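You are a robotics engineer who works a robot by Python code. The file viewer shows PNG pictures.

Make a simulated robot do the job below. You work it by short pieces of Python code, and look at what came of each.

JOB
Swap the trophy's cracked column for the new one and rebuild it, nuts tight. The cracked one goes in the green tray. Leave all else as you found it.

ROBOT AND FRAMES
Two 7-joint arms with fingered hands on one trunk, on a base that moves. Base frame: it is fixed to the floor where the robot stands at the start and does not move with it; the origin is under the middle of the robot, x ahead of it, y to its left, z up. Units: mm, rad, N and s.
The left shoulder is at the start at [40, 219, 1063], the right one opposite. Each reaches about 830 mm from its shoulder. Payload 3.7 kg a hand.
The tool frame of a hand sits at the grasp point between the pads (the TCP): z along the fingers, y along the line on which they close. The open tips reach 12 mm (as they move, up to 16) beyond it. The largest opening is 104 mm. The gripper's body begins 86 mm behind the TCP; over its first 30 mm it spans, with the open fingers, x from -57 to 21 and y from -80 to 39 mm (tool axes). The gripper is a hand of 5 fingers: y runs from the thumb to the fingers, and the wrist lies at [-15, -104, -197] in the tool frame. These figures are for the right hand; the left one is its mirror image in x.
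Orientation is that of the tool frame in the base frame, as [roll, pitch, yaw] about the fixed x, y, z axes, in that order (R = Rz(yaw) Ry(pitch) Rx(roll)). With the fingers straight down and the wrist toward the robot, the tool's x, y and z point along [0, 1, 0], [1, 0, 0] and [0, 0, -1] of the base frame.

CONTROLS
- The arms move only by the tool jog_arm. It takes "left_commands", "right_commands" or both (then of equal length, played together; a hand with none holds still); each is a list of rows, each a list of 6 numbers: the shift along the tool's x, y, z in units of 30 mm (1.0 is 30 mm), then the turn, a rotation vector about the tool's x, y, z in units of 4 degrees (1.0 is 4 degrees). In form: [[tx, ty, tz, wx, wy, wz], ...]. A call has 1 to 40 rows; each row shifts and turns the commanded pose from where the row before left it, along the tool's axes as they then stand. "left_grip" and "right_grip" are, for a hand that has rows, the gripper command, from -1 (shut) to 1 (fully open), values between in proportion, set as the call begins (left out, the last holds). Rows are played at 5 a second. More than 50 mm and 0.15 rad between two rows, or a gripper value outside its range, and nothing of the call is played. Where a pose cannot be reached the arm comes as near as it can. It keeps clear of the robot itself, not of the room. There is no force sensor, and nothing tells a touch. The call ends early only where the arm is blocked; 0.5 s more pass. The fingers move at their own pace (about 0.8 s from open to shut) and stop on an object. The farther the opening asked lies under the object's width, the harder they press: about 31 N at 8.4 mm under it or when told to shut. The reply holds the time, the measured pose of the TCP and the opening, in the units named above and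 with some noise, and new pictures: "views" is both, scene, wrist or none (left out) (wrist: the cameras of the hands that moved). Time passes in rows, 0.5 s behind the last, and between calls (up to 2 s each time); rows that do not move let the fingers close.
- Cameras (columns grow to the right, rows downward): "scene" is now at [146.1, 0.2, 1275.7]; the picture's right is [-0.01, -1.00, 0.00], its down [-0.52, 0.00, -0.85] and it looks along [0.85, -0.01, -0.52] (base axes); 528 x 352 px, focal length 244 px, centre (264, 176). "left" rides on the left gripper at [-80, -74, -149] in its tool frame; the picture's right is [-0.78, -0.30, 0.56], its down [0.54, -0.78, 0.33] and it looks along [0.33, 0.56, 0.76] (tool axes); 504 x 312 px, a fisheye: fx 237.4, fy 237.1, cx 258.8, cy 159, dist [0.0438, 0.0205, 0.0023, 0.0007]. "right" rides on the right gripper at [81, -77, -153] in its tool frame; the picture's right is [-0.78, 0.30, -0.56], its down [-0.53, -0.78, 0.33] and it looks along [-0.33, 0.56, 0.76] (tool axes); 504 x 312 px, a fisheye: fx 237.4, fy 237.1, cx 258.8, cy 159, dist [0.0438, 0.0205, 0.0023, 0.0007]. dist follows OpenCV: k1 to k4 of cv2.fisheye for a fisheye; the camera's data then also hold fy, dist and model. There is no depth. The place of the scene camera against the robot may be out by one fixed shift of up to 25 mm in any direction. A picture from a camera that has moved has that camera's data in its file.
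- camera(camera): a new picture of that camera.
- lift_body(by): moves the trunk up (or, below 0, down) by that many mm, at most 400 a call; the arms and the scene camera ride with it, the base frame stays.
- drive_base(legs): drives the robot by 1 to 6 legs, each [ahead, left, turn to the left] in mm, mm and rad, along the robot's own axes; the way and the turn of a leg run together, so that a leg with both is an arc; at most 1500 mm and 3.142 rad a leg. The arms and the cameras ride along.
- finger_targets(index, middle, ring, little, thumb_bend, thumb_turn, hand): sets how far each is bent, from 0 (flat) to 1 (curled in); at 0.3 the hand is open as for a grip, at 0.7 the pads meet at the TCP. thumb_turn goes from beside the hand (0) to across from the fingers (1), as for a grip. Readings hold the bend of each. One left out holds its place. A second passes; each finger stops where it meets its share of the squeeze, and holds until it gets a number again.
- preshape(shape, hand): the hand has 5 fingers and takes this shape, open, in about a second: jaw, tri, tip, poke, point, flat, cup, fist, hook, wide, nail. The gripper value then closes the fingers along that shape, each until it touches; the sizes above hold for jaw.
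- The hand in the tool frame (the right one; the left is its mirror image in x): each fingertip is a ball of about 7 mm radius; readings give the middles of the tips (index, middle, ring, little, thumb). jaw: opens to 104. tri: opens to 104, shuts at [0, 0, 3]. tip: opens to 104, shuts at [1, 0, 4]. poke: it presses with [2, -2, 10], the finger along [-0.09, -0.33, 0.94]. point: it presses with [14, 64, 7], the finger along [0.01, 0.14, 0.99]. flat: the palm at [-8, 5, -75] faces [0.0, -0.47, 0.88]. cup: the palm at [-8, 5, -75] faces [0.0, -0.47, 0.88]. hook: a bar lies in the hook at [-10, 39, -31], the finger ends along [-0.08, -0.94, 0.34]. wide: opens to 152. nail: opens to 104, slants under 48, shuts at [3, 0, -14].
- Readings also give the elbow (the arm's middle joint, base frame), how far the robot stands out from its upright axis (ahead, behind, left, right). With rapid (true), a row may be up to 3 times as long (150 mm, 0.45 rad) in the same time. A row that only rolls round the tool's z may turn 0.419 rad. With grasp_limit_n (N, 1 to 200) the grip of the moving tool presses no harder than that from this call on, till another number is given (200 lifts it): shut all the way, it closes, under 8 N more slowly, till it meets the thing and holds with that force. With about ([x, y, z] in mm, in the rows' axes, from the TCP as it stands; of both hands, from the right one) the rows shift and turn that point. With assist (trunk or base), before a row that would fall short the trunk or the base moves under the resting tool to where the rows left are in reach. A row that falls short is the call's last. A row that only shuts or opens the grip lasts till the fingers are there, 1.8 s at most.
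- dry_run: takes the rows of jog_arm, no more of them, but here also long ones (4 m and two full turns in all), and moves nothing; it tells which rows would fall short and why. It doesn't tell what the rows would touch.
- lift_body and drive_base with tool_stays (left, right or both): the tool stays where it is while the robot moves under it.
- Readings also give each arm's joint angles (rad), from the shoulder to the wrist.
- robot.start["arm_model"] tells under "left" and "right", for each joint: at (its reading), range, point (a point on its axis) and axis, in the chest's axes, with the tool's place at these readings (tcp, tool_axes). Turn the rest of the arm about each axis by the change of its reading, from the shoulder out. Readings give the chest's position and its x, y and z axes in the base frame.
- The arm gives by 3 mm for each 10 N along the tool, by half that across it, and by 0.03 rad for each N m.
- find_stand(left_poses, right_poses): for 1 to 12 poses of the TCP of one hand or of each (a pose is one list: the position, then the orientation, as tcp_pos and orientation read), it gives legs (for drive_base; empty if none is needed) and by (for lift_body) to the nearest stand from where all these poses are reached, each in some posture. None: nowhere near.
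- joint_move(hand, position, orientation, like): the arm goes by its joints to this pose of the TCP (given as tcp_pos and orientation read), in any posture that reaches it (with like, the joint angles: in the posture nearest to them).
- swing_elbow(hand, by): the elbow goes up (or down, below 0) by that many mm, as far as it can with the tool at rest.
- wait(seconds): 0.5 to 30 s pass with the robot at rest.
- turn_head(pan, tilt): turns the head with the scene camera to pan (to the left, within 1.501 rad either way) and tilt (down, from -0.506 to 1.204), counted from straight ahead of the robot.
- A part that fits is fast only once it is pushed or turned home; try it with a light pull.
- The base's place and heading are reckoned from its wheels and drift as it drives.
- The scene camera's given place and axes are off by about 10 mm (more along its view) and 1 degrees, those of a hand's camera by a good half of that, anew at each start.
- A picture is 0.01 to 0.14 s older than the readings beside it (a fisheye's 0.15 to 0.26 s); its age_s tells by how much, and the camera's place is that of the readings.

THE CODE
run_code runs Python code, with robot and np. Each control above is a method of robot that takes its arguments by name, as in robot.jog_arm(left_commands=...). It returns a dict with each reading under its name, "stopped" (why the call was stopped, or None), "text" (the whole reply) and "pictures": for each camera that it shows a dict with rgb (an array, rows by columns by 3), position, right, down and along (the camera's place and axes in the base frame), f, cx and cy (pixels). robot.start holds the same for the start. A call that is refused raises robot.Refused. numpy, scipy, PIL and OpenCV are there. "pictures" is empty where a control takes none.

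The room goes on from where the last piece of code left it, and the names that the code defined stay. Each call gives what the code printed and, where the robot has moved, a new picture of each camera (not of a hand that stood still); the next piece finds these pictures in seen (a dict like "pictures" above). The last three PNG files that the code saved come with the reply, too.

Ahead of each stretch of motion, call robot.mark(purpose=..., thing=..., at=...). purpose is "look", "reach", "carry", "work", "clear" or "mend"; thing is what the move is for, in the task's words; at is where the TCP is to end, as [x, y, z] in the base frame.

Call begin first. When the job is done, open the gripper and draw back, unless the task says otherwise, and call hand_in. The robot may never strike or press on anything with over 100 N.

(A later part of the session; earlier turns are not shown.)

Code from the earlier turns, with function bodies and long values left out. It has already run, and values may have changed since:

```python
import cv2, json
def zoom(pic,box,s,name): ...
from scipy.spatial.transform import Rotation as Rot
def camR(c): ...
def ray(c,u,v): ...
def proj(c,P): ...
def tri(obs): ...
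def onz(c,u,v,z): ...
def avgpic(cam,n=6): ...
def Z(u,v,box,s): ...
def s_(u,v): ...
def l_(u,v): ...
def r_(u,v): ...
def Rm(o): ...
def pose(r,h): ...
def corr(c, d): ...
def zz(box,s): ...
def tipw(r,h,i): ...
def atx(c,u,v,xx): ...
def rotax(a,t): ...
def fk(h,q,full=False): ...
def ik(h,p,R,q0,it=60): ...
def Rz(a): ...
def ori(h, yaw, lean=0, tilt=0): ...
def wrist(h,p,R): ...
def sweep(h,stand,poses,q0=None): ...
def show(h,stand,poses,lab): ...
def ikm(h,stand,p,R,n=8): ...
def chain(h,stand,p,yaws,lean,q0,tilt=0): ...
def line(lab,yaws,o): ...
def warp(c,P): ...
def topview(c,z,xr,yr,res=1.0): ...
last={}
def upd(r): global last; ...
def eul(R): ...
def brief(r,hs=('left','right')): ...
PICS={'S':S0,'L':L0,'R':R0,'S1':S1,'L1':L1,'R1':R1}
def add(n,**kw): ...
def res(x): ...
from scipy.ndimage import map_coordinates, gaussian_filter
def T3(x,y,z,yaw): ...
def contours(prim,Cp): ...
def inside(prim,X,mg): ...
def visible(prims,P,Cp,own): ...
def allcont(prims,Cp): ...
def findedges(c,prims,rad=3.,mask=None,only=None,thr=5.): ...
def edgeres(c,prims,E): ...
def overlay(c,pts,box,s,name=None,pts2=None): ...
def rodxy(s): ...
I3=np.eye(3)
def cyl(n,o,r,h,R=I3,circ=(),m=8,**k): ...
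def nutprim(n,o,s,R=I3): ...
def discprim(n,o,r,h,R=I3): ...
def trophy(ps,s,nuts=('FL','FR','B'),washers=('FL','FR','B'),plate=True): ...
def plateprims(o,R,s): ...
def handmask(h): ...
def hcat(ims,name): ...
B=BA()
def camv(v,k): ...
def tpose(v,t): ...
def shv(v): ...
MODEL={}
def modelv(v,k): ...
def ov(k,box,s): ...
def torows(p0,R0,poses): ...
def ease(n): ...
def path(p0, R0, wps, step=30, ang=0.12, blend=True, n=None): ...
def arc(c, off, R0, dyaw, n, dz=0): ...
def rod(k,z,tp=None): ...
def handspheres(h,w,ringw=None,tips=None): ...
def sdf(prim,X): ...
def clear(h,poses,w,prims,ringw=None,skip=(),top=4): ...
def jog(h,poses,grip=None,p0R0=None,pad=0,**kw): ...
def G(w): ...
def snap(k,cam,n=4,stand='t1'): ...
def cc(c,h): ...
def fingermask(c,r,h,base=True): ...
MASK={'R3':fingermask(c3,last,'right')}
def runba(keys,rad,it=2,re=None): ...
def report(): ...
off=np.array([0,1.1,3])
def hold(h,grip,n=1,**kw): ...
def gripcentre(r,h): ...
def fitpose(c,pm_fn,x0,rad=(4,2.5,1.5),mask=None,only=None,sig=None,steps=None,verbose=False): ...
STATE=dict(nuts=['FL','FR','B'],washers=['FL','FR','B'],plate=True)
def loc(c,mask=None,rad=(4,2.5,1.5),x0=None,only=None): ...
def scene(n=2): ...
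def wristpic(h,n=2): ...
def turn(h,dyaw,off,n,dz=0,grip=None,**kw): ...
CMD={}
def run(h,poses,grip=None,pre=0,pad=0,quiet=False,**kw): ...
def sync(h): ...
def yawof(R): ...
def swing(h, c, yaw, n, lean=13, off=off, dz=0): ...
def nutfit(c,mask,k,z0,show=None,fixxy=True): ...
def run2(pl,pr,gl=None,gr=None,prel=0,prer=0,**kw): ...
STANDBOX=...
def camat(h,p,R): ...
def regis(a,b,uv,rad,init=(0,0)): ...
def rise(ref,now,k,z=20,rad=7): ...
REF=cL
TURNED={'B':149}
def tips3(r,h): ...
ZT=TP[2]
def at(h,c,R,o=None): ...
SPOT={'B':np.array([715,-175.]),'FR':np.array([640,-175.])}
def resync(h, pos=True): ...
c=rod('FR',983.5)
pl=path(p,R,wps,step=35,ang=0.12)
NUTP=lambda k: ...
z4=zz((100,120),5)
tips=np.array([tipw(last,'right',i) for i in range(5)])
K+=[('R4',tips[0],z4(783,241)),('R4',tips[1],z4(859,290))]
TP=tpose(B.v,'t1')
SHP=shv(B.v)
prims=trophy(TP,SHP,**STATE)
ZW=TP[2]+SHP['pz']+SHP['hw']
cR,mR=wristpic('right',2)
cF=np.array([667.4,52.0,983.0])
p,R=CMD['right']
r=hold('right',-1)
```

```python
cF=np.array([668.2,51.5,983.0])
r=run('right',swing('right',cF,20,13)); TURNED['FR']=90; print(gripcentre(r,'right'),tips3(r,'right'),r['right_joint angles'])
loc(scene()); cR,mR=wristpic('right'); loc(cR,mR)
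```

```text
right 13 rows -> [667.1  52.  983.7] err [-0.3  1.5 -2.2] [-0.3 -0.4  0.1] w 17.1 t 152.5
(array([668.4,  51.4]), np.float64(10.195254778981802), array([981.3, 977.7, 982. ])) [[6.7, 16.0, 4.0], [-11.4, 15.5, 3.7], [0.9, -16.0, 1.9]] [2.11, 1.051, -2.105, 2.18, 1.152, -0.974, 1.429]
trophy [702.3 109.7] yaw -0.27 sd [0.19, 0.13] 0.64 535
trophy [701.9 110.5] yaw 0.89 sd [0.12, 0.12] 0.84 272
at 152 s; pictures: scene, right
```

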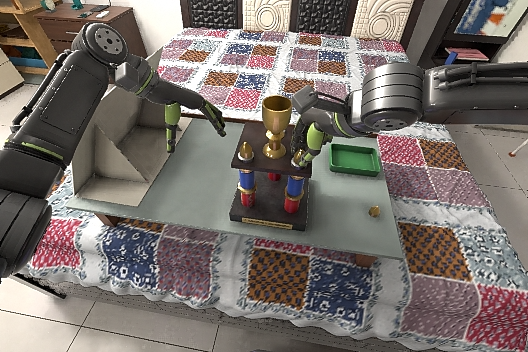

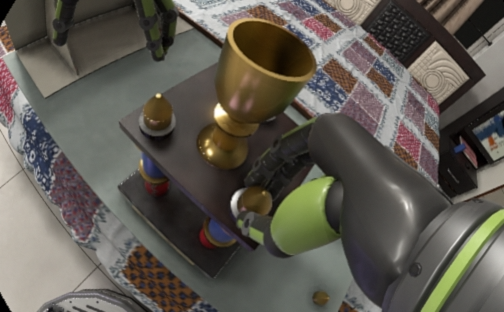

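```python
for i in range(7):
    zc=984.5+0.7*TURNED['FR']/360; c=np.r_[cF[:2],zc]
    robot.mark(purpose='work',thing='unscrew the front right nut',at=c.tolist())
    r=run('right',swing('right',c,-70,13),G(40),pre=1,quiet=True); e0=pose(r,'right')[0]-CMD['right'][0]
    cB,_=wristpic('left'); rise(REF,cB,'FR')
    r=run('right',swing('right',c,20,13,dz=1),-1,pre=2); TURNED['FR']+=90; print(TURNED,e0,gripcentre(r,'right')[0::2],tips3(r,'right'))
cA,_=wristpic('left')
hcat([overlay(c_,None,(300,0,370,70),7) for c_ in (REF,cB,cA)],'z1.png'); loc(scene())
```

```text
nut FR rise 7.36 mm, side -5.30 px ref shift [-0.91, 0.13] fit 1.9
right 15 rows -> [667.8  50.7 987.5] err [ 0.4  0.2 -1.1] [-0.2 -0.   0. ] w 12.5 t 161.9
{'B': 1179, 'FR': 180} [ 1.3  0.7 -0.9] (array([669.2,  50.4]), array([988.3, 981.5, 985.8])) [[15.2, 7.9, 2.6], [-11.4, 15.9, 3.6], [-1.4, -16.3, 1.4]]
  nut FR rise 7.91 mm, side 0.44 px ref shift [-0.9, -0.03] fit 2.4
right 15 rows -> [668.   51.9 986.2] err [ 0.6  1.4 -2.6] [-0.2 -0.4  0.4] w 15.9 t 170.9
{'B': 1179, 'FR': 270} [ 0.9  0.4 -1.5] (array([669. ,  51.2]), array([983.5, 980.1, 983.9])) [[7.9, 14.6, 4.6], [-9.0, 16.2, 4.3], [0.4, -16.1, 2.4]]
  nut FR rise 7.34 mm, side 1.45 px ref shift [-0.85, -0.05] fit 2.2
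right 15 rows -> [669.1  49.7 986. ] err [ 1.7 -0.8 -2.9] [-0.3 -0.1 -0.1] w 15.8 t 178.8
{'B': 1179, 'FR': 360} [ 0.8 -0.3 -2. ] (array([670.3,  50.8]), array([984.2, 980.5, 982.9])) [[10.9, 15.3, 4.3], [-8.9, 17.0, 3.6], [-0.6, -16.1, 3.0]]
  nut FR rise 7.06 mm, side 1.57 px ref shift [-0.85, -0.04] fit 2.3
right 15 rows -> [668.3  50.7 987.6] err [ 0.9  0.2 -1.5] [-0.3  0.1  0.2] w 14.4 t 187.3
{'B': 1179, 'FR': 450} [ 0.2  0.3 -2.1] (array([669.1,  50.9]), array([985.8, 981.8, 984.2])) [[9.6, 14.4, 4.0], [-8.2, 16.4, 4.0], [0.1, -16.2, 3.5]]
  nut FR rise 4.37 mm, side 0.47 px ref shift [-0.85, -0.19] fit 2.2
right 15 rows -> [669.2  49.7 986.8] err [ 1.8 -0.8 -2.5] [-0.4 -0.3  0.1] w 16.5 t 195.5
{'B': 1179, 'FR': 540} [-0.4  1.  -0.7] (array([670.4,  50.1]), array([984.9, 980.9, 984.3])) [[8.0, 16.2, 3.7], [-9.8, 16.1, 3.9], [-1.4, -16.0, 2.2]]
  nut FR rise 2.99 mm, side 0.11 px ref shift [-0.85, -0.31] fit 2.1
right 15 rows -> [667.   50.7 984.8] err [-0.4  0.2 -4.7] [-0.2 -0.3  0.1] w 12.7 t 203.8
{'B': 1179, 'FR': 630} [ 1.8  0.6 -2.1] (array([668.3,  51. ]), array([983.3, 979.9, 983.3])) [[12.2, 12.2, 4.3], [-6.9, 17.2, 3.5], [2.0, -15.5, 1.9]]
  nut FR rise 2.81 mm, side -0.03 px ref shift [-0.86, -0.27] fit 2.3
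right 15 rows -> [668.8  50.3 985.3] err [ 1.4 -0.2 -4.3] [-0.5 -0.1 -0. ] w 15.5 t 212.4
{'B': 1179, 'FR': 720} [-0.2 -0.2 -3.3] (array([669.2,  50.9]), array([983.5, 979.2, 983.4])) [[8.0, 15.6, 3.6], [-10.6, 14.5, 3.9], [-1.3, -16.5, 1.7]]
trophy [702.4 109.7] yaw -0.11 sd [0.19, 0.13] 0.64 535
at 212 s; pictures: scene, z1.png
```

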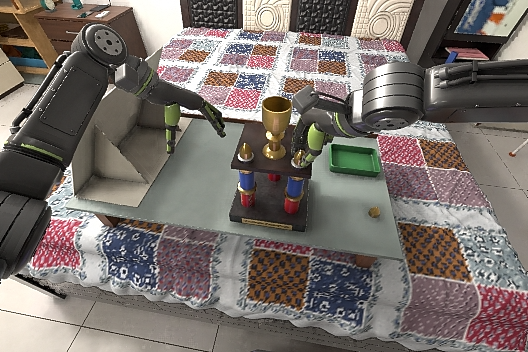

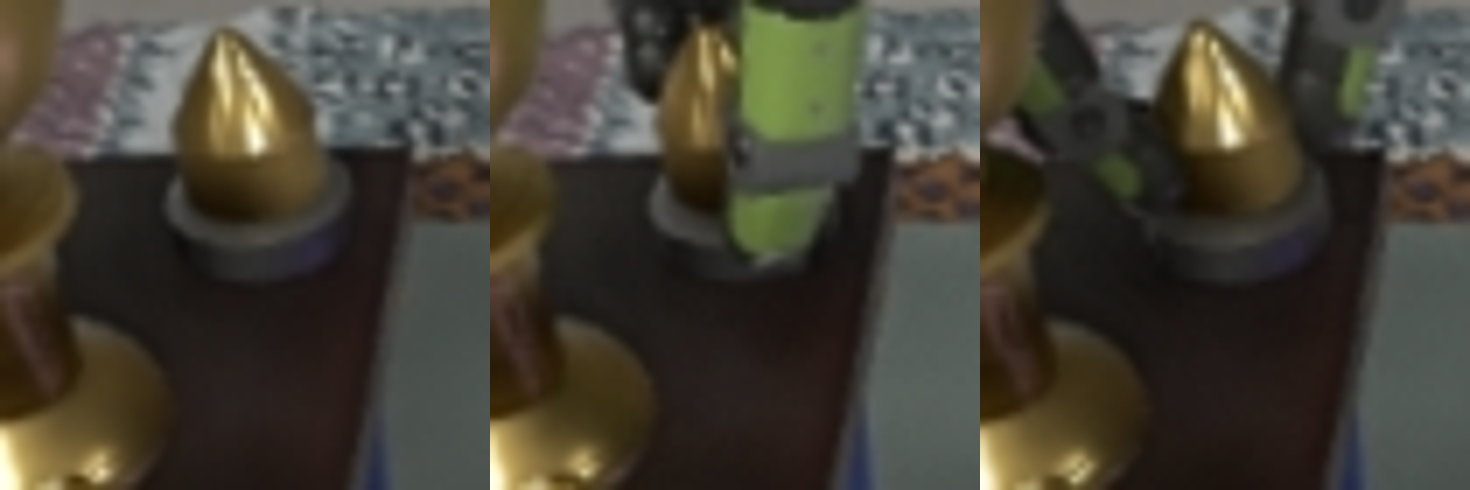

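```python
h0=rise(REF,cA,'FR',24,6)
for i in range(7):
    zc=985.5+0.7*TURNED['FR']/360; c=np.r_[cF[:2],zc]
    robot.mark(purpose='work',thing='unscrew the front right nut',at=c.tolist())
    r=run('right',swing('right',c,-70,13),G(40),pre=1,quiet=True); e0=pose(r,'right')[0]-CMD['right'][0]
    r=run('right',swing('right',c,20,13,dz=3.5),-1,pre=2); TURNED['FR']+=90; print(TURNED,e0,gripcentre(r,'right')[0::2])
    cA,_=wristpic('left'); h1=rise(REF,cA,'FR',24,6)
    if h1-h0>1.3: print('free?'); break
    h0=h1
hcat([overlay(c_,None,(300,0,370,70),7) for c_ in (REF,cA)],'z1.png'); loc(scene())
```

```text
nut FR rise 2.02 mm, side -0.05 px ref shift [-0.55, 0.22] fit 1.0
right 15 rows -> [667.8  49.8 989.4] err [ 0.4 -0.7 -3.9] [ 0.  -0.  -0.1] w 16.5 t 221.2
{'B': 1179, 'FR': 810} [ 0.   0.6 -2.4] (array([670. ,  50.7]), array([987.4, 983.6, 986.9]))
  nut FR rise 2.17 mm, side -0.02 px ref shift [-0.56, 0.38] fit 1.0
right 15 rows -> [668.1  49.4 990. ] err [ 0.7 -1.1 -3.5] [-0.  0. -0.] w 17.3 t 229.6
{'B': 1179, 'FR': 900} [ 0.1  1.5 -1.9] (array([670.3,  49.7]), array([989.3, 984.3, 987.9]))
  nut FR rise 2.40 mm, side -0.06 px ref shift [-0.74, 0.24] fit 0.8
right 15 rows -> [668.5  49.4 988.8] err [ 1.1 -1.1 -4.9] [-0.1 -0.3  0.1] w 16.3 t 237.7
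{'B': 1179, 'FR': 990} [-2.1  0.8 -1. ] (array([670.7,  50.1]), array([987.1, 983.3, 985.3]))
  nut FR rise 2.69 mm, side -0.05 px ref shift [-0.68, 0.49] fit 0.8
right 15 rows -> [668.2  46.2 988.3] err [ 0.8 -4.3 -5.5] [-0.8 -0.1 -0.3] w 13.2 t 246.4
{'B': 1179, 'FR': 1080} [-0.8  0.8 -1.8] (array([667.8,  52.5]), array([987.7, 984. , 986.9]))
  nut FR rise 3.37 mm, side -0.65 px ref shift [-0.24, 1.39] fit 0.8
right 15 rows -> [667.8  53.4 990.3] err [ 0.4  2.9 -3.7] [-0.   0.  -0.3] w 16.3 t 254.9
{'B': 1179, 'FR': 1170} [-2.3  1.3 -2.8] (array([666.9,  56. ]), array([988. , 984.8, 988.1]))
  nut FR rise 6.85 mm, side -0.56 px ref shift [0.11, 1.53] fit 1.8
free?
trophy [700.6 111.7] yaw -1.14 sd [0.19, 0.13] 0.66 538
at 255 s; pictures: scene, right, z1.png
```

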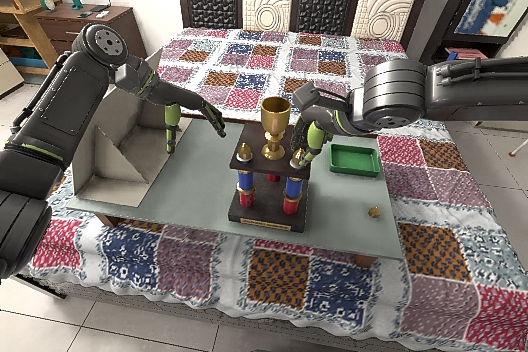

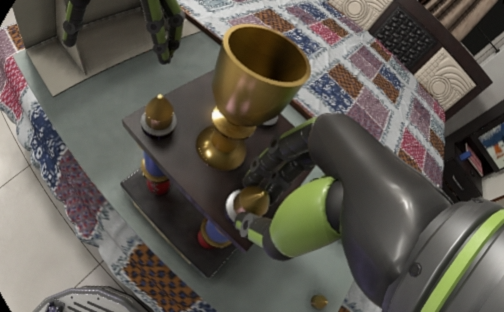

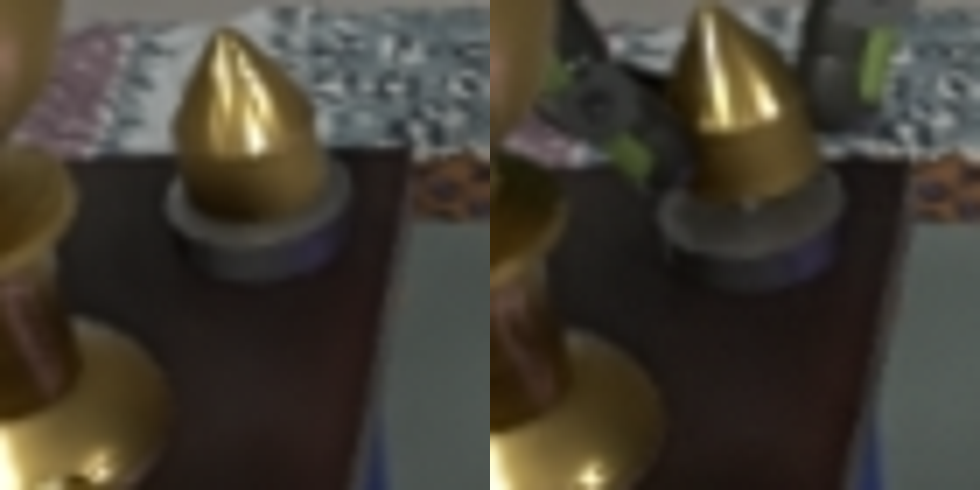

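```python
xs=loc(scene()); cA,mA=wristpic('left'); STATE['nuts']=['FL']; xl=loc(cA,mA)
TP=np.array([xs[0]-0.1,xs[1]+0.1,TP[2],xs[2]]); prims=trophy(TP,SHP,**STATE); print([rod(k,ZW) for k in ('FL','FR','B')])
p,R=CMD['right']; Rt=ori('right',20,13)
up=path(p,R,[(p+[-2.2,2.4,4],R),(p+[-2.2,2.4,20],R)],step=8)
# nut base lies about 9.5 mm under the grip point
wps=[(p+[-5,-15,38],R),at('right',[655,-70,1010],Rt),at('right',[642,-165,880],Rt),at('right',np.r_[SPOT['FR'],ZT+10+22],Rt)]
pr=up+path(*up[-1],wps,step=35,ang=0.1)
print(len(pr),clear('right',pr,24,prims+STANDBOX+[NUTP('B')],0,skip=['washFR']))
r=upd(robot.preshape(shape='tri',hand='left')); sync('left')
offL=off.copy(); c=rod('FL',984)
pl=path(*CMD['left'],[at('left',c+[5,60,55],ori('left',-25,13)),at('left',c+[0,8,52],ori('left',0,13)),at('left',c+[0,0,40],ori('left',0,13))],step=20,ang=0.1)
print(len(pl),clear('left',pl,50,prims+STANDBOX,0))
test=pl+[at('left',c,ori('left',y_,13)) for y_ in (0,-10,-20,0,20,40,60,70,84)]
print(robot.dry_run(left_commands=torows(*CMD['left'],test))['text'][:100])
for yw in (-22,84): print(yw,clear('left',[at('left',c,ori('left',yw,13))],42,prims,0,top=2,skip=['nutFL','washFL','plate']))
robot.mark(purpose='carry',thing='front right nut to the table (left hand reaches for the front left nut)',at=np.r_[SPOT['FR'],ZT+13].tolist())
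r=run2(pl,pr,gl=G(44),prel=len(pr)-len(pl)-1); print(tips3(r,'right'),tips3(r,'left'))
```

```text
trophy [700.6 111.8] yaw -1.11 sd [0.19, 0.13] 0.64 539
trophy [700.9 111.3] yaw -1.1 sd [0.11, 0.17] 1.32 374
[array([668.6, 169.6, 971.7]), array([666.4,  55.5, 971.7]), array([766.3, 110.6, 971.7])]
17 [(7.8, 'cup', 3, [8.0, 43.0, -44.0]), (21.0, 'table', 16, [-11.0, 19.0, 4.0]), (21.9, 'plate', 0, [-11.0, 19.0, 4.0]), (33.7, 'capFR', 0, [-11.0, 19.0, 4.0])]
11 [(19.7, 'cup', 10, [-7.0, 39.0, -20.0]), (24.1, 'nutFL', 10, [28.0, 7.0, 0.0]), (44.0, 'washFL', 10, [28.0, 7.0, 0.0]), (47.3, 'plate', 1, [-6.0, 32.0, 3.0])]
every row is in reach
left fingertips at the last pose, as now bent (base frame): [[683.0, 225.0, 98
-22 [(9.5, 'cup', 0, [-9.0, 41.0, -56.0]), (25.9, 'capFL', 0, [28.0, 7.0, 0.0])]
84 [(8.2, 'cup', 0, [-2.0, -48.0, -60.0]), (25.9, 'capFL', 0, [28.0, 7.0, 0.0])]
left 17 rows -> [ 667.6  170.2 1028.3] err [ 0.1 -0.   1.4] [-0.2 -0.2 -0.2] w 44.1 t 260.5
right 17 rows -> [ 638.4 -176.5  801.8] err [-0.8 -0.5 -2.6] [0.  0.1 0. ] w 16.1 t 260.5
[[8.0, 13.6, 4.0], [-6.8, 13.1, 4.6], [-0.4, -18.1, 2.0]] [[-9.3, 28.6, 4.2], [9.7, 29.2, 3.4], [1.0, -30.3, 1.9]]
at 261 s; pictures: scene, right, left
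```

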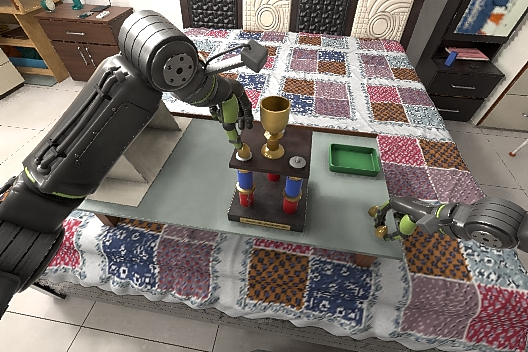

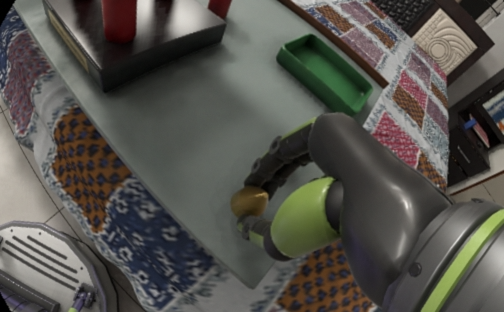

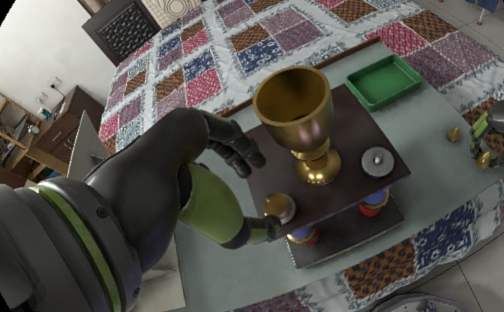

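```python
cR,mR=wristpic('right',4); cL,mL=wristpic('left',4); cS=scene(4)
hcat([overlay(cR,None,(210,160,300,250),9),overlay(cL,None,(440,100,504,190),9)],'z1.png'); overlay(cS,None,(355,185,425,255),10,'z2.png')
```

```text
at 261 s; pictures: z1.png, z2.png
```

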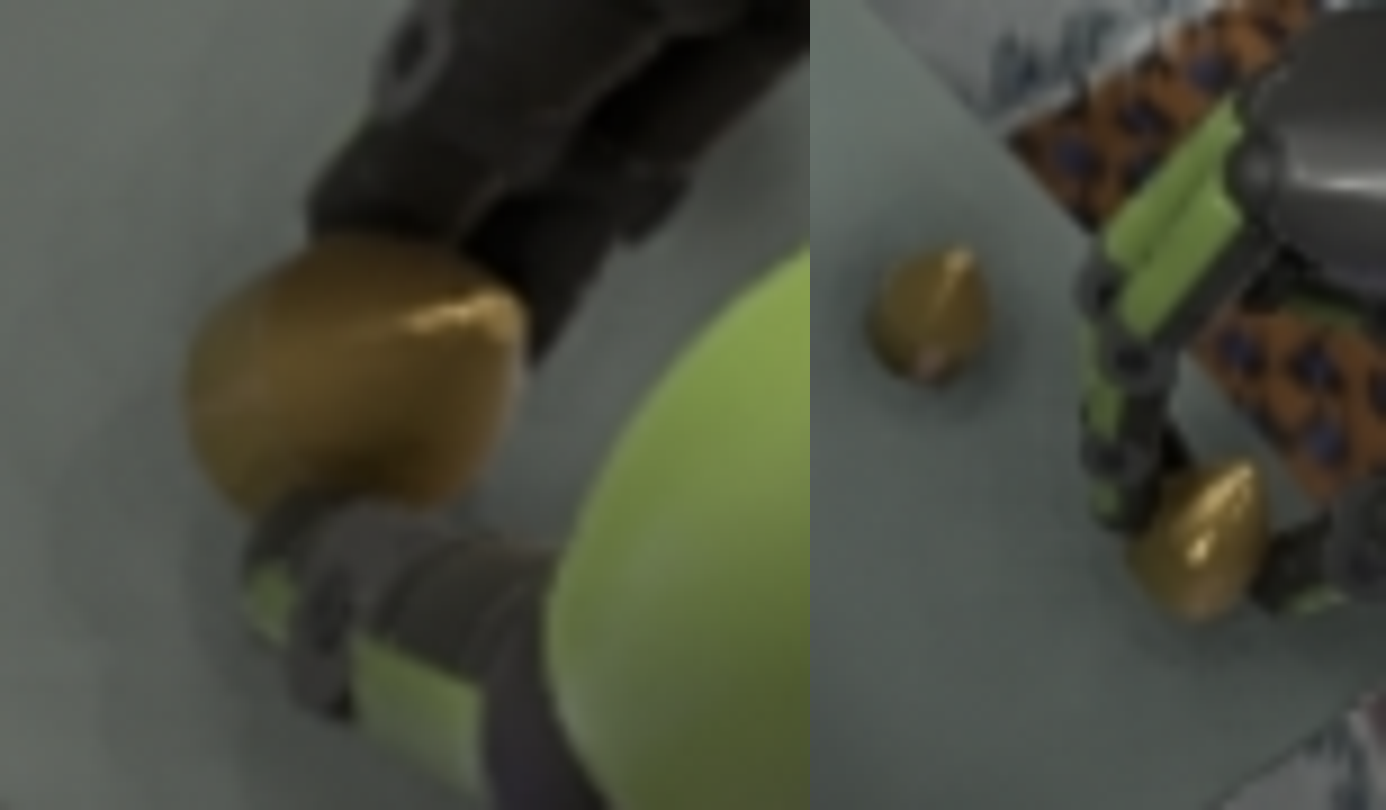

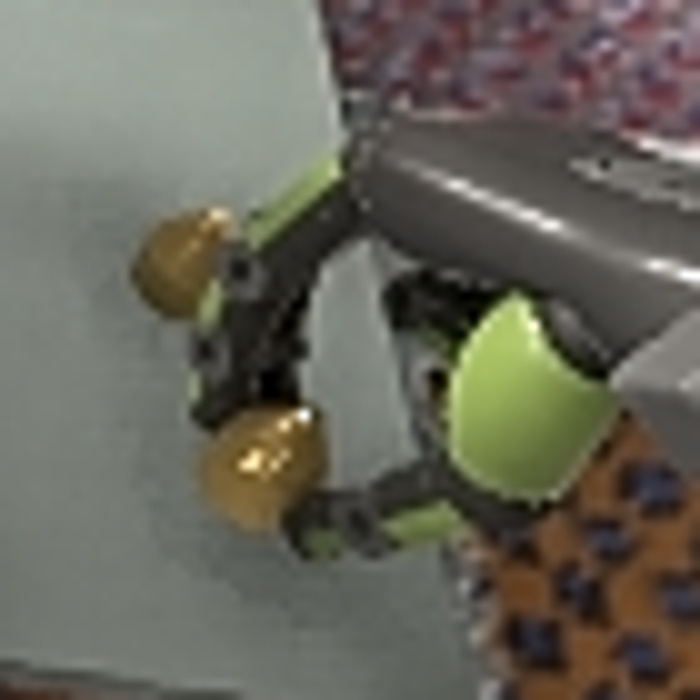

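```python
NPROF=np.array([[0,12.0],[7,12.2],[14,12.3],[19,11.0],[25,7.6],[30,4.0],[34,1.0]])
def nutprim(n,o,s=None,R=I3): return ('rev',n,np.array(o,float),R,NPROF,dict(m=20,circ=[(0.3,NPROF[0,1])],mc=32))
def tiltR(a,b): return Rot.from_rotvec([a,b,0]).as_matrix()
def colormask(c,dil=1):
    im=gaussian_filter(c['rgb'].astype(float),(0.5,0.5,0)); r_,g_,b_=im[...,0],im[...,1],im[...,2]
    dark=(im.max(-1)<62)&(r_-b_<12); green=(g_>r_+6)&(g_>b_+28)
    return cv2.dilate((dark|green).astype(np.uint8),np.ones((2*dil+1,2*dil+1),np.uint8))>0
def multifit(views,fn,x0,sig,steps,rad=(4,2.5,1.5,1.2),only=None,shift=None):
    b=BA(); b.var('x',x0,None,sig,steps)
    for i in range(len(views)): b.var('d%d'%i,[0,0,0],0,(shift[i] if shift else 1e-7),0.05)
    sh=lambda c,d:dict(c,position=np.array(c['position'])+d)
    for rd in rad:
        bl=[]
        for i,(c,m) in enumerate(views):
            E=findedges(sh(c,b.v['d%d'%i]),fn(b.v['x']),rd,m,only)
            bl.append((['x','d%d'%i],(lambda v,c=c,E=E,i=i:edgeres(sh(c,v['d%d'%i]),fn(v['x']),E)/0.4),0.4))
        b.solve(bl,2)
    b.cams=[sh(c,b.v['d%d'%i]) for i,(c,m) in enumerate(views)]
    return b
def showfit(b,views,fn,centre,name='z1.png',half=(40,22,22),px=480,only=None):
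    ims=[]
    for c,(c0,m),hf in zip(b.cams,views,half):
        u,v=proj(c,centre); E=findedges(c,fn(b.v['x']),1.2,m,only)
        ims.append(overlay(c,E['shown'],(int(u)-hf,int(v)-hf,int(u)+hf,int(v)+hf),max(1,px//(2*hf))))
    hcat(ims,name)
p,R=pose(last,'right'); g=p+R@off
fnN=lambda x:[nutprim('n',x[:3]-tiltR(x[3],x[4])@[0,0,10],None,tiltR(x[3],x[4]))]
views=[(cR,colormask(cR)),(cL,colormask(cL)),(cS,colormask(cS,0))]
b=multifit(views,fnN,np.r_[g,0.3,0.1],[4,4,4,0.5,0.5],[.05]*3+[1e-3]*2,shift=[1e-7,2.5,2.5])
x=b.v['x']; print(x[:3],g,np.degrees(x[3:]),np.degrees(b.sd['x'][3:]),b.rms,[b.v['d%d'%i] for i in range(3)]); showfit(b,views,fnN,x[:3]+[0,0,5],half=(30,16,14))
```

```text
[ 637.3 -172.4  798.5] [ 639.2 -175.5  798.9] [10.9 -0.5] [1.9 2.2] [0.18, 0.17, 0.27] [array([0., 0., 0.]), array([1.1, 0.2, 0.2]), array([0.3, 0.5, 0.4])]
at 261 s; pictures: z1.png
```

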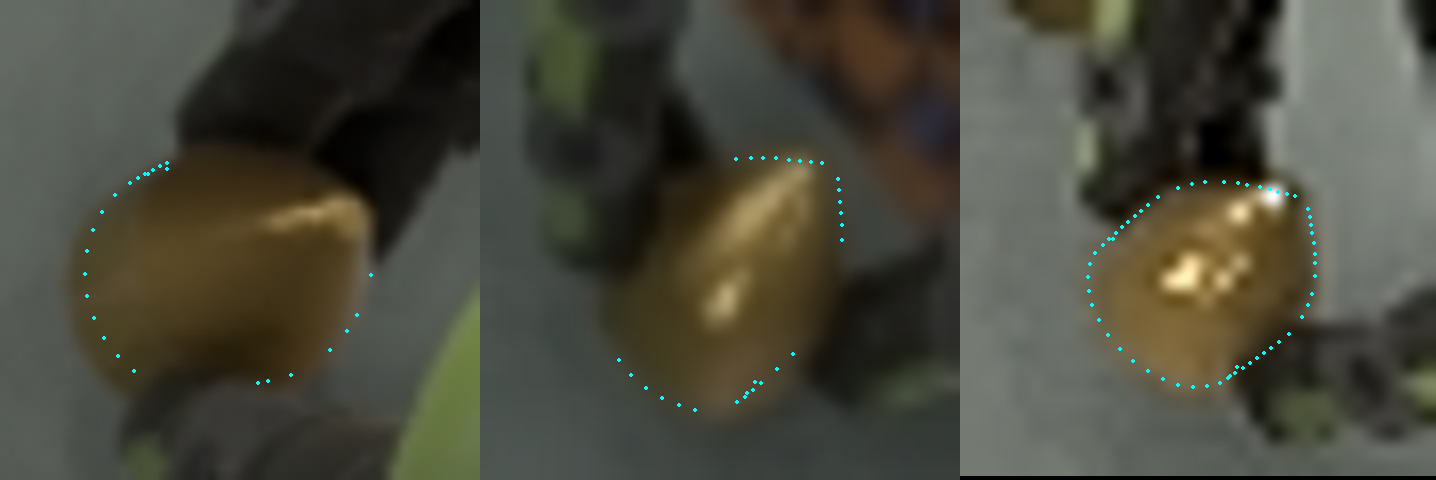

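```python
def chroma(c,kind='gold'):
    im=c['rgb'].astype(float); s=im.sum(-1)+30
    if kind=='gold': g=(im[...,0]-im[...,2])/s*3*255*0.9
    elif kind=='red': g=(im[...,0]-im[...,1])/s*255*1.5
    elif kind=='blue': g=(im[...,2]-im[...,0])/s*255*1.5
    return dict(c,rgb=np.dstack([np.clip(g+60,0,255),np.clip(im.mean(-1)*0.35,0,255),np.zeros_like(g)]).astype(np.uint8),orig=c['rgb'])
TP1=tpose(B.v,'t1')
hs=np.array([0,7,14,19,25,30,34.])/34
def fnP(x):
    pr=np.c_[hs*x[0],x[1:8]]
    return [('rev','n'+k,rod(k,x[8],TP1),I3,pr,dict(m=24,circ=[(0.3,x[1])],mc=32)) for k in ('FL','FR')]
vw=[(chroma(camv(B.v,k)),None) for k in ('L3','R1','L1','S2')]
b=multifit(vw,fnP,np.r_[35,NPROF[:,1]+0.4,970.5],[3]+[1]*7+[2],0.05,rad=(2,1.5,1.2),shift=[0.7]*4); print(b.v['x'],b.sd['x'],b.rms)
xp=b.v['x']; NPROF=np.c_[hs*xp[0],xp[1:8]]
ims=[]
for c_,k in zip(b.cams[:3],('FL','FR','FL')):
    u,v=proj(c_,rod(k,985,TP1)); ims.append(overlay(dict(c_,rgb=c_['orig']),findedges(c_,fnP(xp),1.2)['shown'],(int(u)-26,int(v)-26,int(u)+26,int(v)+26),9))
hcat(ims,'z2.png')
views=[(chroma(cR),None),(chroma(cL),None),(chroma(cS),None)]
th=np.zeros((312,504),bool); th[213:,236:]=True; views[0]=(views[0][0],th)
b=multifit(views,fnN,np.r_[g+[-1,3,0],0.3,0.0],[4,4,4,0.5,0.5],[.05]*3+[1e-3]*2,shift=[1e-7,2.5,2.5])
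x=b.v['x']; print(x[:3],g,np.degrees(x[3:]),np.degrees(b.sd['x'][3:]),b.rms,[b.v['d%d'%i] for i in range(3)])
def showfit(b,views,fn,centre,name='z1.png',half=(40,22,22),px=480,only=None):
    ims=[]
    for c,(c0,m),hf in zip(b.cams,views,half):
        u,v=proj(c,centre); E=findedges(c,fn(b.v['x']),1.2,m,only)
        ims.append(overlay(dict(c,rgb=c.get('orig',c['rgb'])),E['shown'],(int(u)-hf,int(v)-hf,int(u)+hf,int(v)+hf),max(1,px//(2*hf))))
    hcat(ims,name)
showfit(b,views,fnN,x[:3]+[0,0,5],half=(30,16,14))
```

```text
[ 31.9  12.2  11.7  11.5   9.9   7.3   4.3   2.2 971.9] [1.  0.1 0.1 0.2 0.3 0.5 0.6 0.6 0.5] [0.68, 0.76, 0.7, 0.68]
[ 636.3 -172.8  801.3] [ 639.2 -175.5  798.9] [11.2  8.1] [0.9 1.1] [0.92, 0.65, 0.41] [array([0., 0., 0.]), array([ 1. , -0.9,  0.4]), array([1.3, 0.1, 1.6])]
at 261 s; pictures: z2.png, z1.png
```

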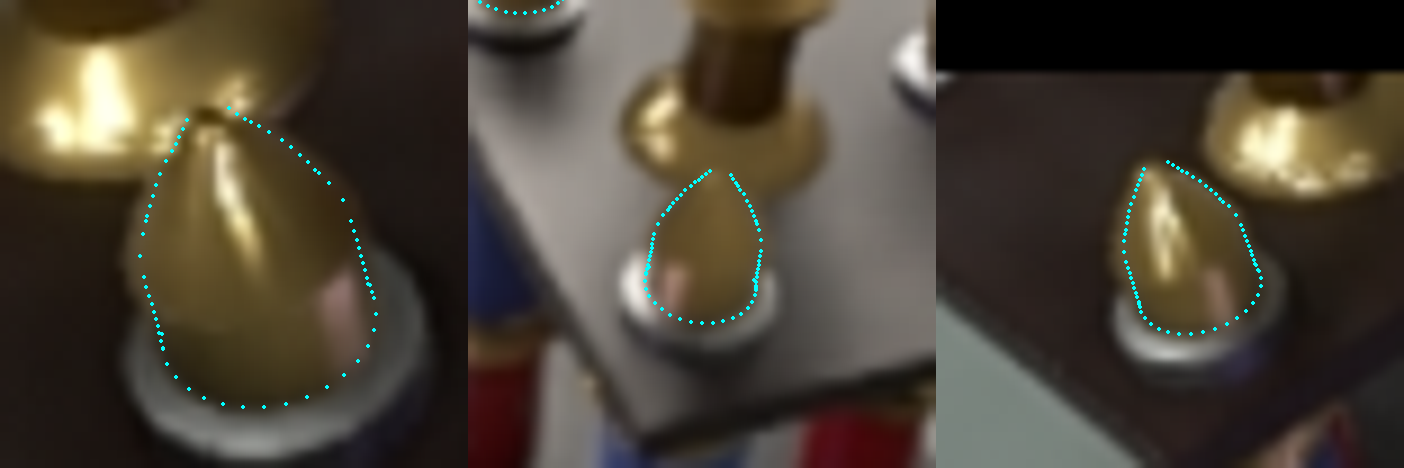

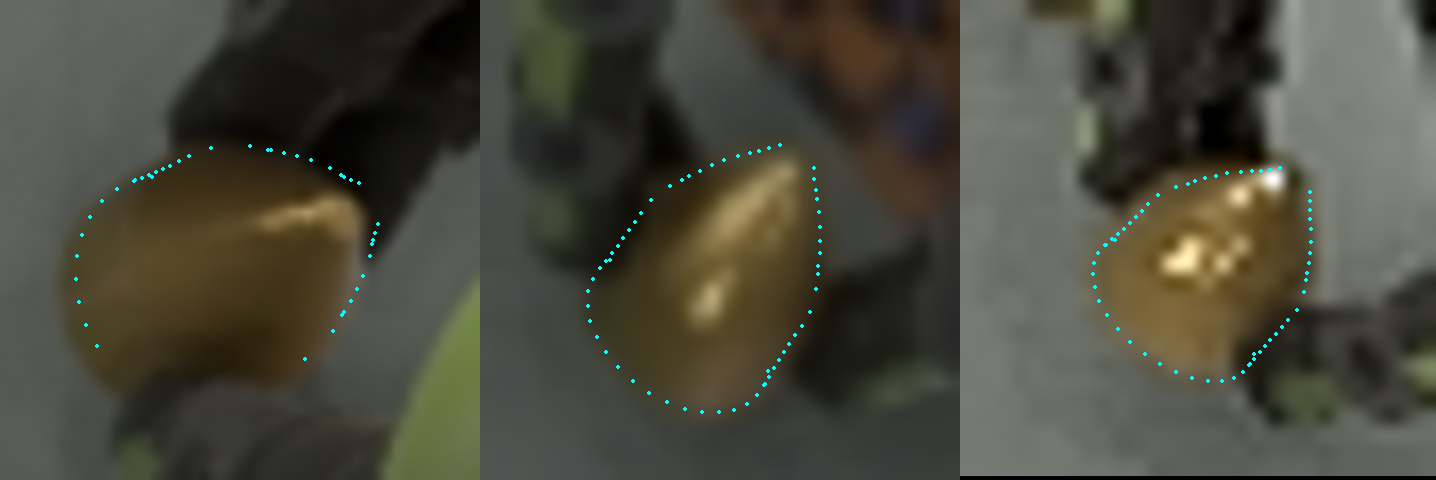

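```python
NPROF=np.array([[0,12.1],[7,12.4],[14,12.8],[19,11.3],[25,7.8],[30,4.2],[34,1.2]])
prims=trophy(TP,SHP,**STATE); xl=loc(cL,mL); loc(cS)
nl=nutfit(cL,mL,'FL',ZW,'z1.png',False)
cl=rod('FL',984,np.r_[xl[:2],0,xl[2]]); print(cl)
resync('left'); resync('right')
p,R=CMD['right']; g=p+R@off; Rv=ori('right',20,1)
pr=path(p,R,[at('right',g+[0,0,-12],Rv),at('right',g+[0,0,-20.5],Rv)],step=7,ang=0.09)
pl=path(*CMD['left'],[at('left',cl,ori('left',-20,13))],step=12,ang=0.09)
robot.mark(purpose='carry',thing='front right nut to the table (left hand reaches for the front left nut)',at=pr[-1][0].tolist())
r=run2(pl,pr); print(tips3(r,'right'))
cR,mR=wristpic('right',2); cL,mL=wristpic('left',2); cS=scene(2)
hcat([overlay(cR,None,(210,160,300,250),7),overlay(cS,None,(355,185,425,255),9)],'z2.png')
```

```text
trophy [700.6 111.7] yaw -1.03 sd [0.1, 0.12] 0.66 310
trophy [700.5 111.8] yaw -1.11 sd [0.19, 0.13] 0.61 516
nut FL [668.3 169.1 971. ] sd [1.5 0.7 3.8] 0.39 23
[668.7 169.3 984. ]
left 5 rows -> [667.7 170.9 984.9] err [-0.2  0.6 -2. ] [ 0.1  0.2 -0.1] w 44.1 t 262.0
right 5 rows -> [ 637.5 -174.3  781.5] err [-0.7  1.6  0.1] [-0.3  0.  -0.1] w 16.3 t 262.0
[[8.5, 14.3, 3.7], [-9.4, 10.4, 2.1], [-2.3, -16.6, 1.9]]
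at 262 s; pictures: scene, right, left, z1.png, z2.png
```

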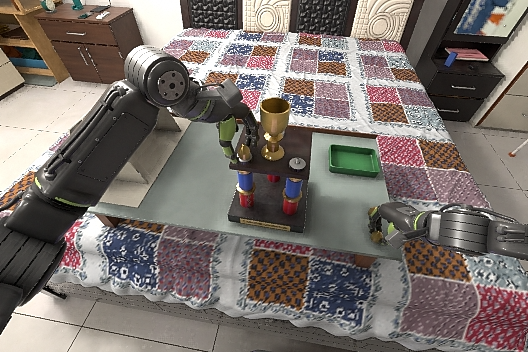

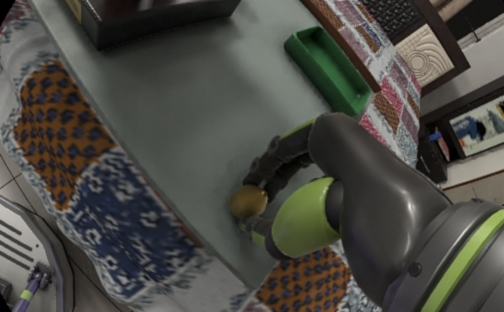

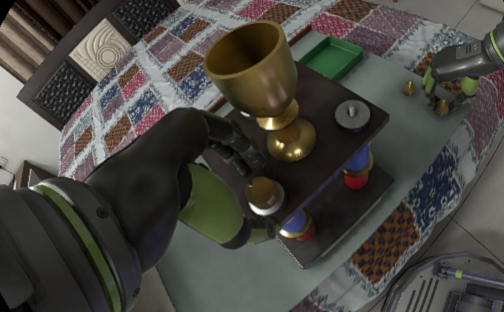

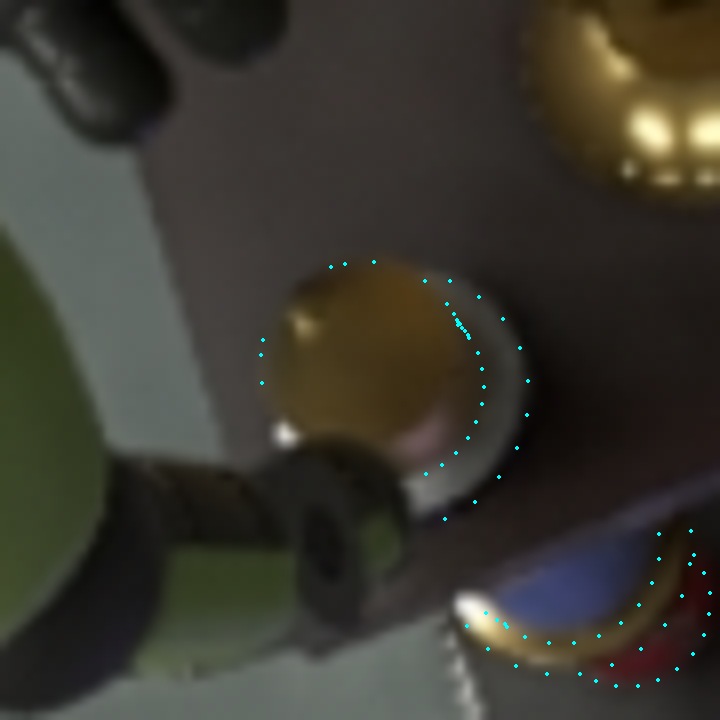

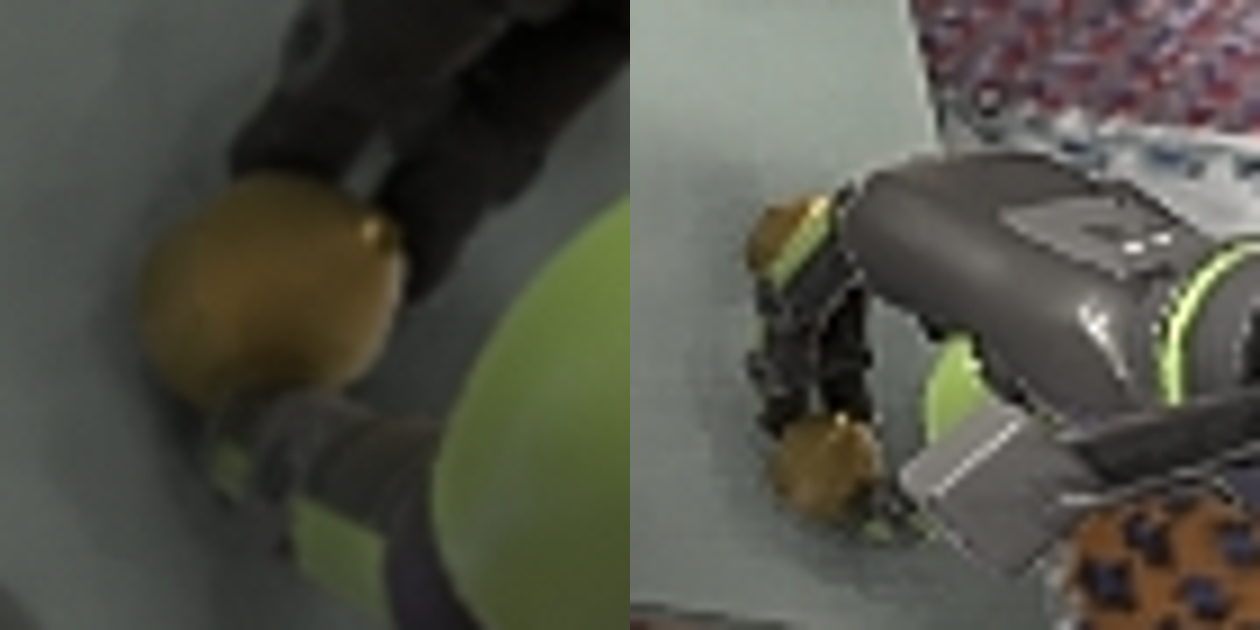

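```python
SPOT['FR']=np.array([637.,-172.])
p,R=CMD['right']; WR=(np.array([685,-55,975.]),ori('right',48,13))
pr=path(p,R,[(p+[0,0,45],R),(np.array([665,-110,930.]),ori('right',38,10)),WR],step=35,ang=0.1)
print(len(pr),clear('right',pr,44,prims+STANDBOX+[NUTP('B'),NUTP('FR')],0))
robot.mark(purpose='clear',thing='front right nut',at=WR[0].tolist())
r=run('right',pr,G(44),pre=2)
robot.mark(purpose='work',thing='unscrew the front left nut',at=cl.tolist())
r=hold('left',-1); print(gripcentre(r,'left'))
cR,mR=wristpic('right',4); cS=scene(); loc(cS); loc(cR,mR)
hcat([overlay(cR,None,(110,0,300,170),5),overlay(cS,None,(355,185,425,255),7)],'z2.png')
```

```text
9 [(11.6, 'tnutFR', 0, [6.0, 29.0, 3.0]), (16.4, 'table', 0, [-11.0, 29.0, 4.0]), (26.3, 'tnutB', 0, [-11.0, 33.0, -8.0]), (50.6, 'plate', 8, [6.0, 29.0, 3.0])]
right 11 rows -> [684.2 -52.3 976. ] err [-0.8  2.7  1. ] [0.  0.1 0.2] w 43.4 t 265.5
left grip -> 19.3 [667.8 170.5 984.5] [[-9.4, 15.3, 3.0], [8.6, 16.2, 3.4], [-0.4, -17.1, 2.6]] t 267.4
(array([668.1, 170. ]), np.float64(10.600358000719275), array([983.7, 979.2, 982.1]))
trophy [700.4 111.7] yaw -1.0 sd [0.19, 0.14] 0.61 513
trophy [700.5 111.4] yaw -1.16 sd [0.09, 0.15] 0.61 404
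at 267 s; pictures: scene, right, left, z2.png
```

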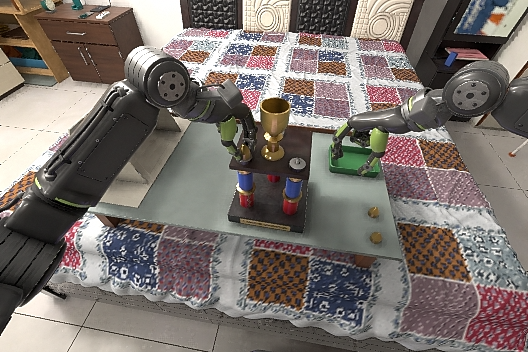

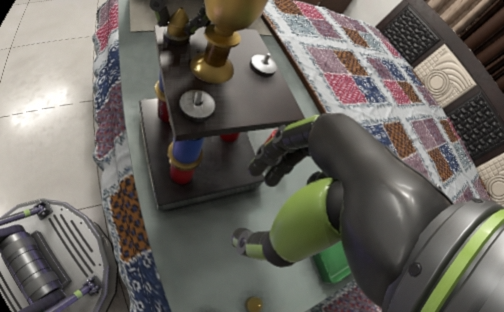

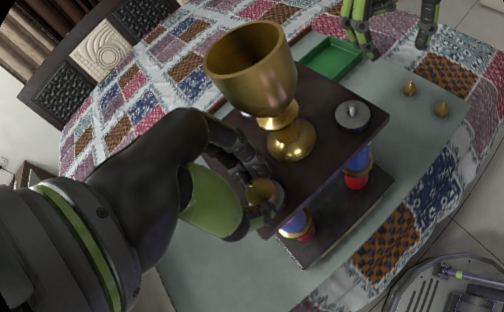

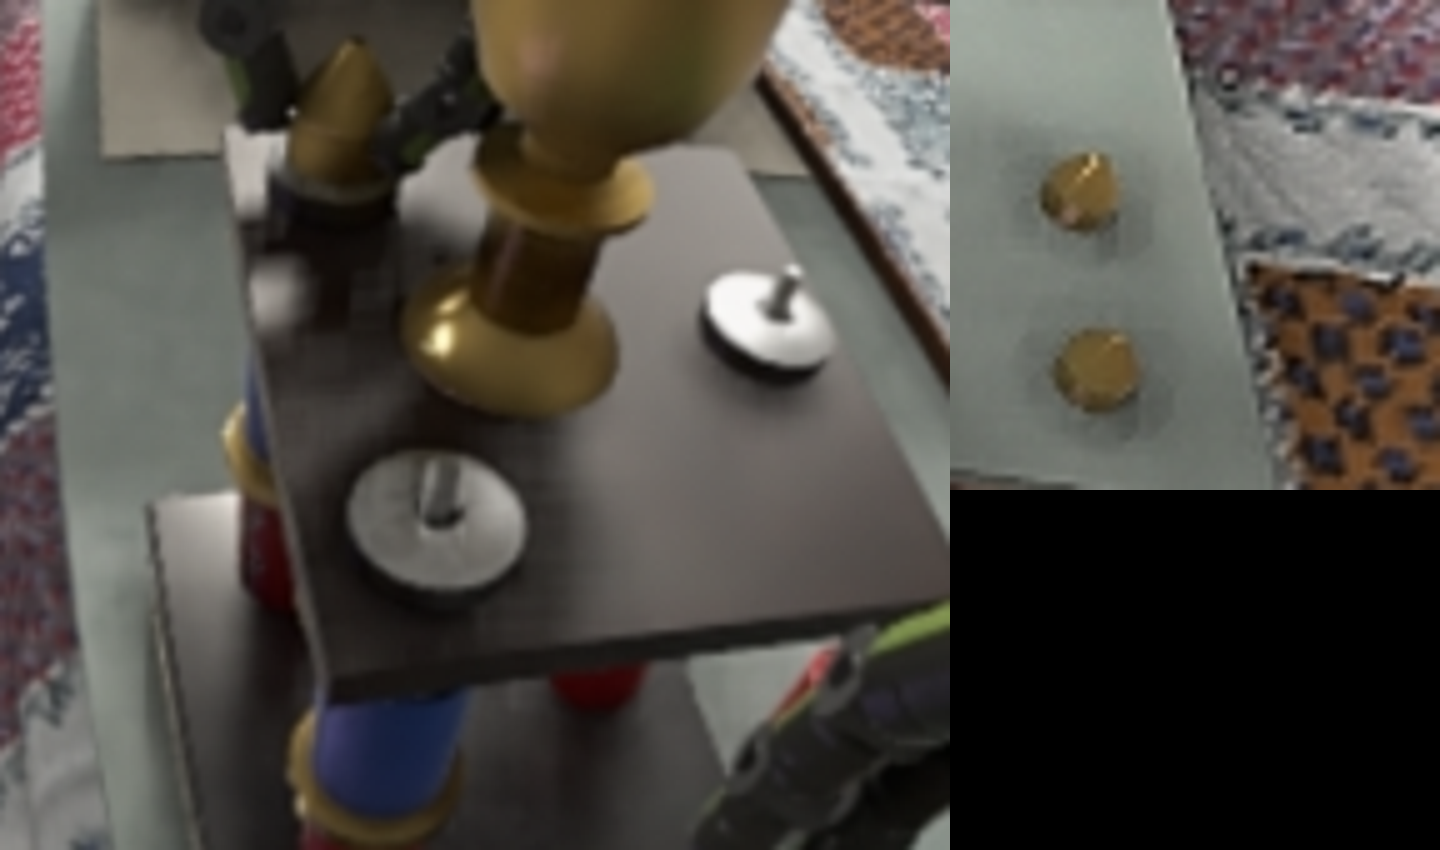

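```python
REFR=cR; cl=np.array([668.6,169.3,984.5])
r=run('left',swing('left',cl,84,15)); TURNED['FL']=104; print(gripcentre(r,'left'),tips3(r,'left'),r['left_joint angles'])
loc(scene())
```

```text
left 15 rows -> [666.5 168.9 985.7] err [-1.3  0.6 -1.7] [0.3 0.  0.3] w 17.2 t 270.9
(array([667.9, 169.7]), np.float64(10.103770167260375), array([983.3, 981.3, 984. ])) [[-8.1, 16.2, 4.4], [9.3, 14.9, 2.5], [-1.7, -16.2, 2.0]] [1.562, -0.206, -1.471, 1.22, 0.916, -2.016, 2.377]
trophy [700.4 111.7] yaw -1.14 sd [0.21, 0.15] 0.62 493
at 271 s; pictures: scene, left
```

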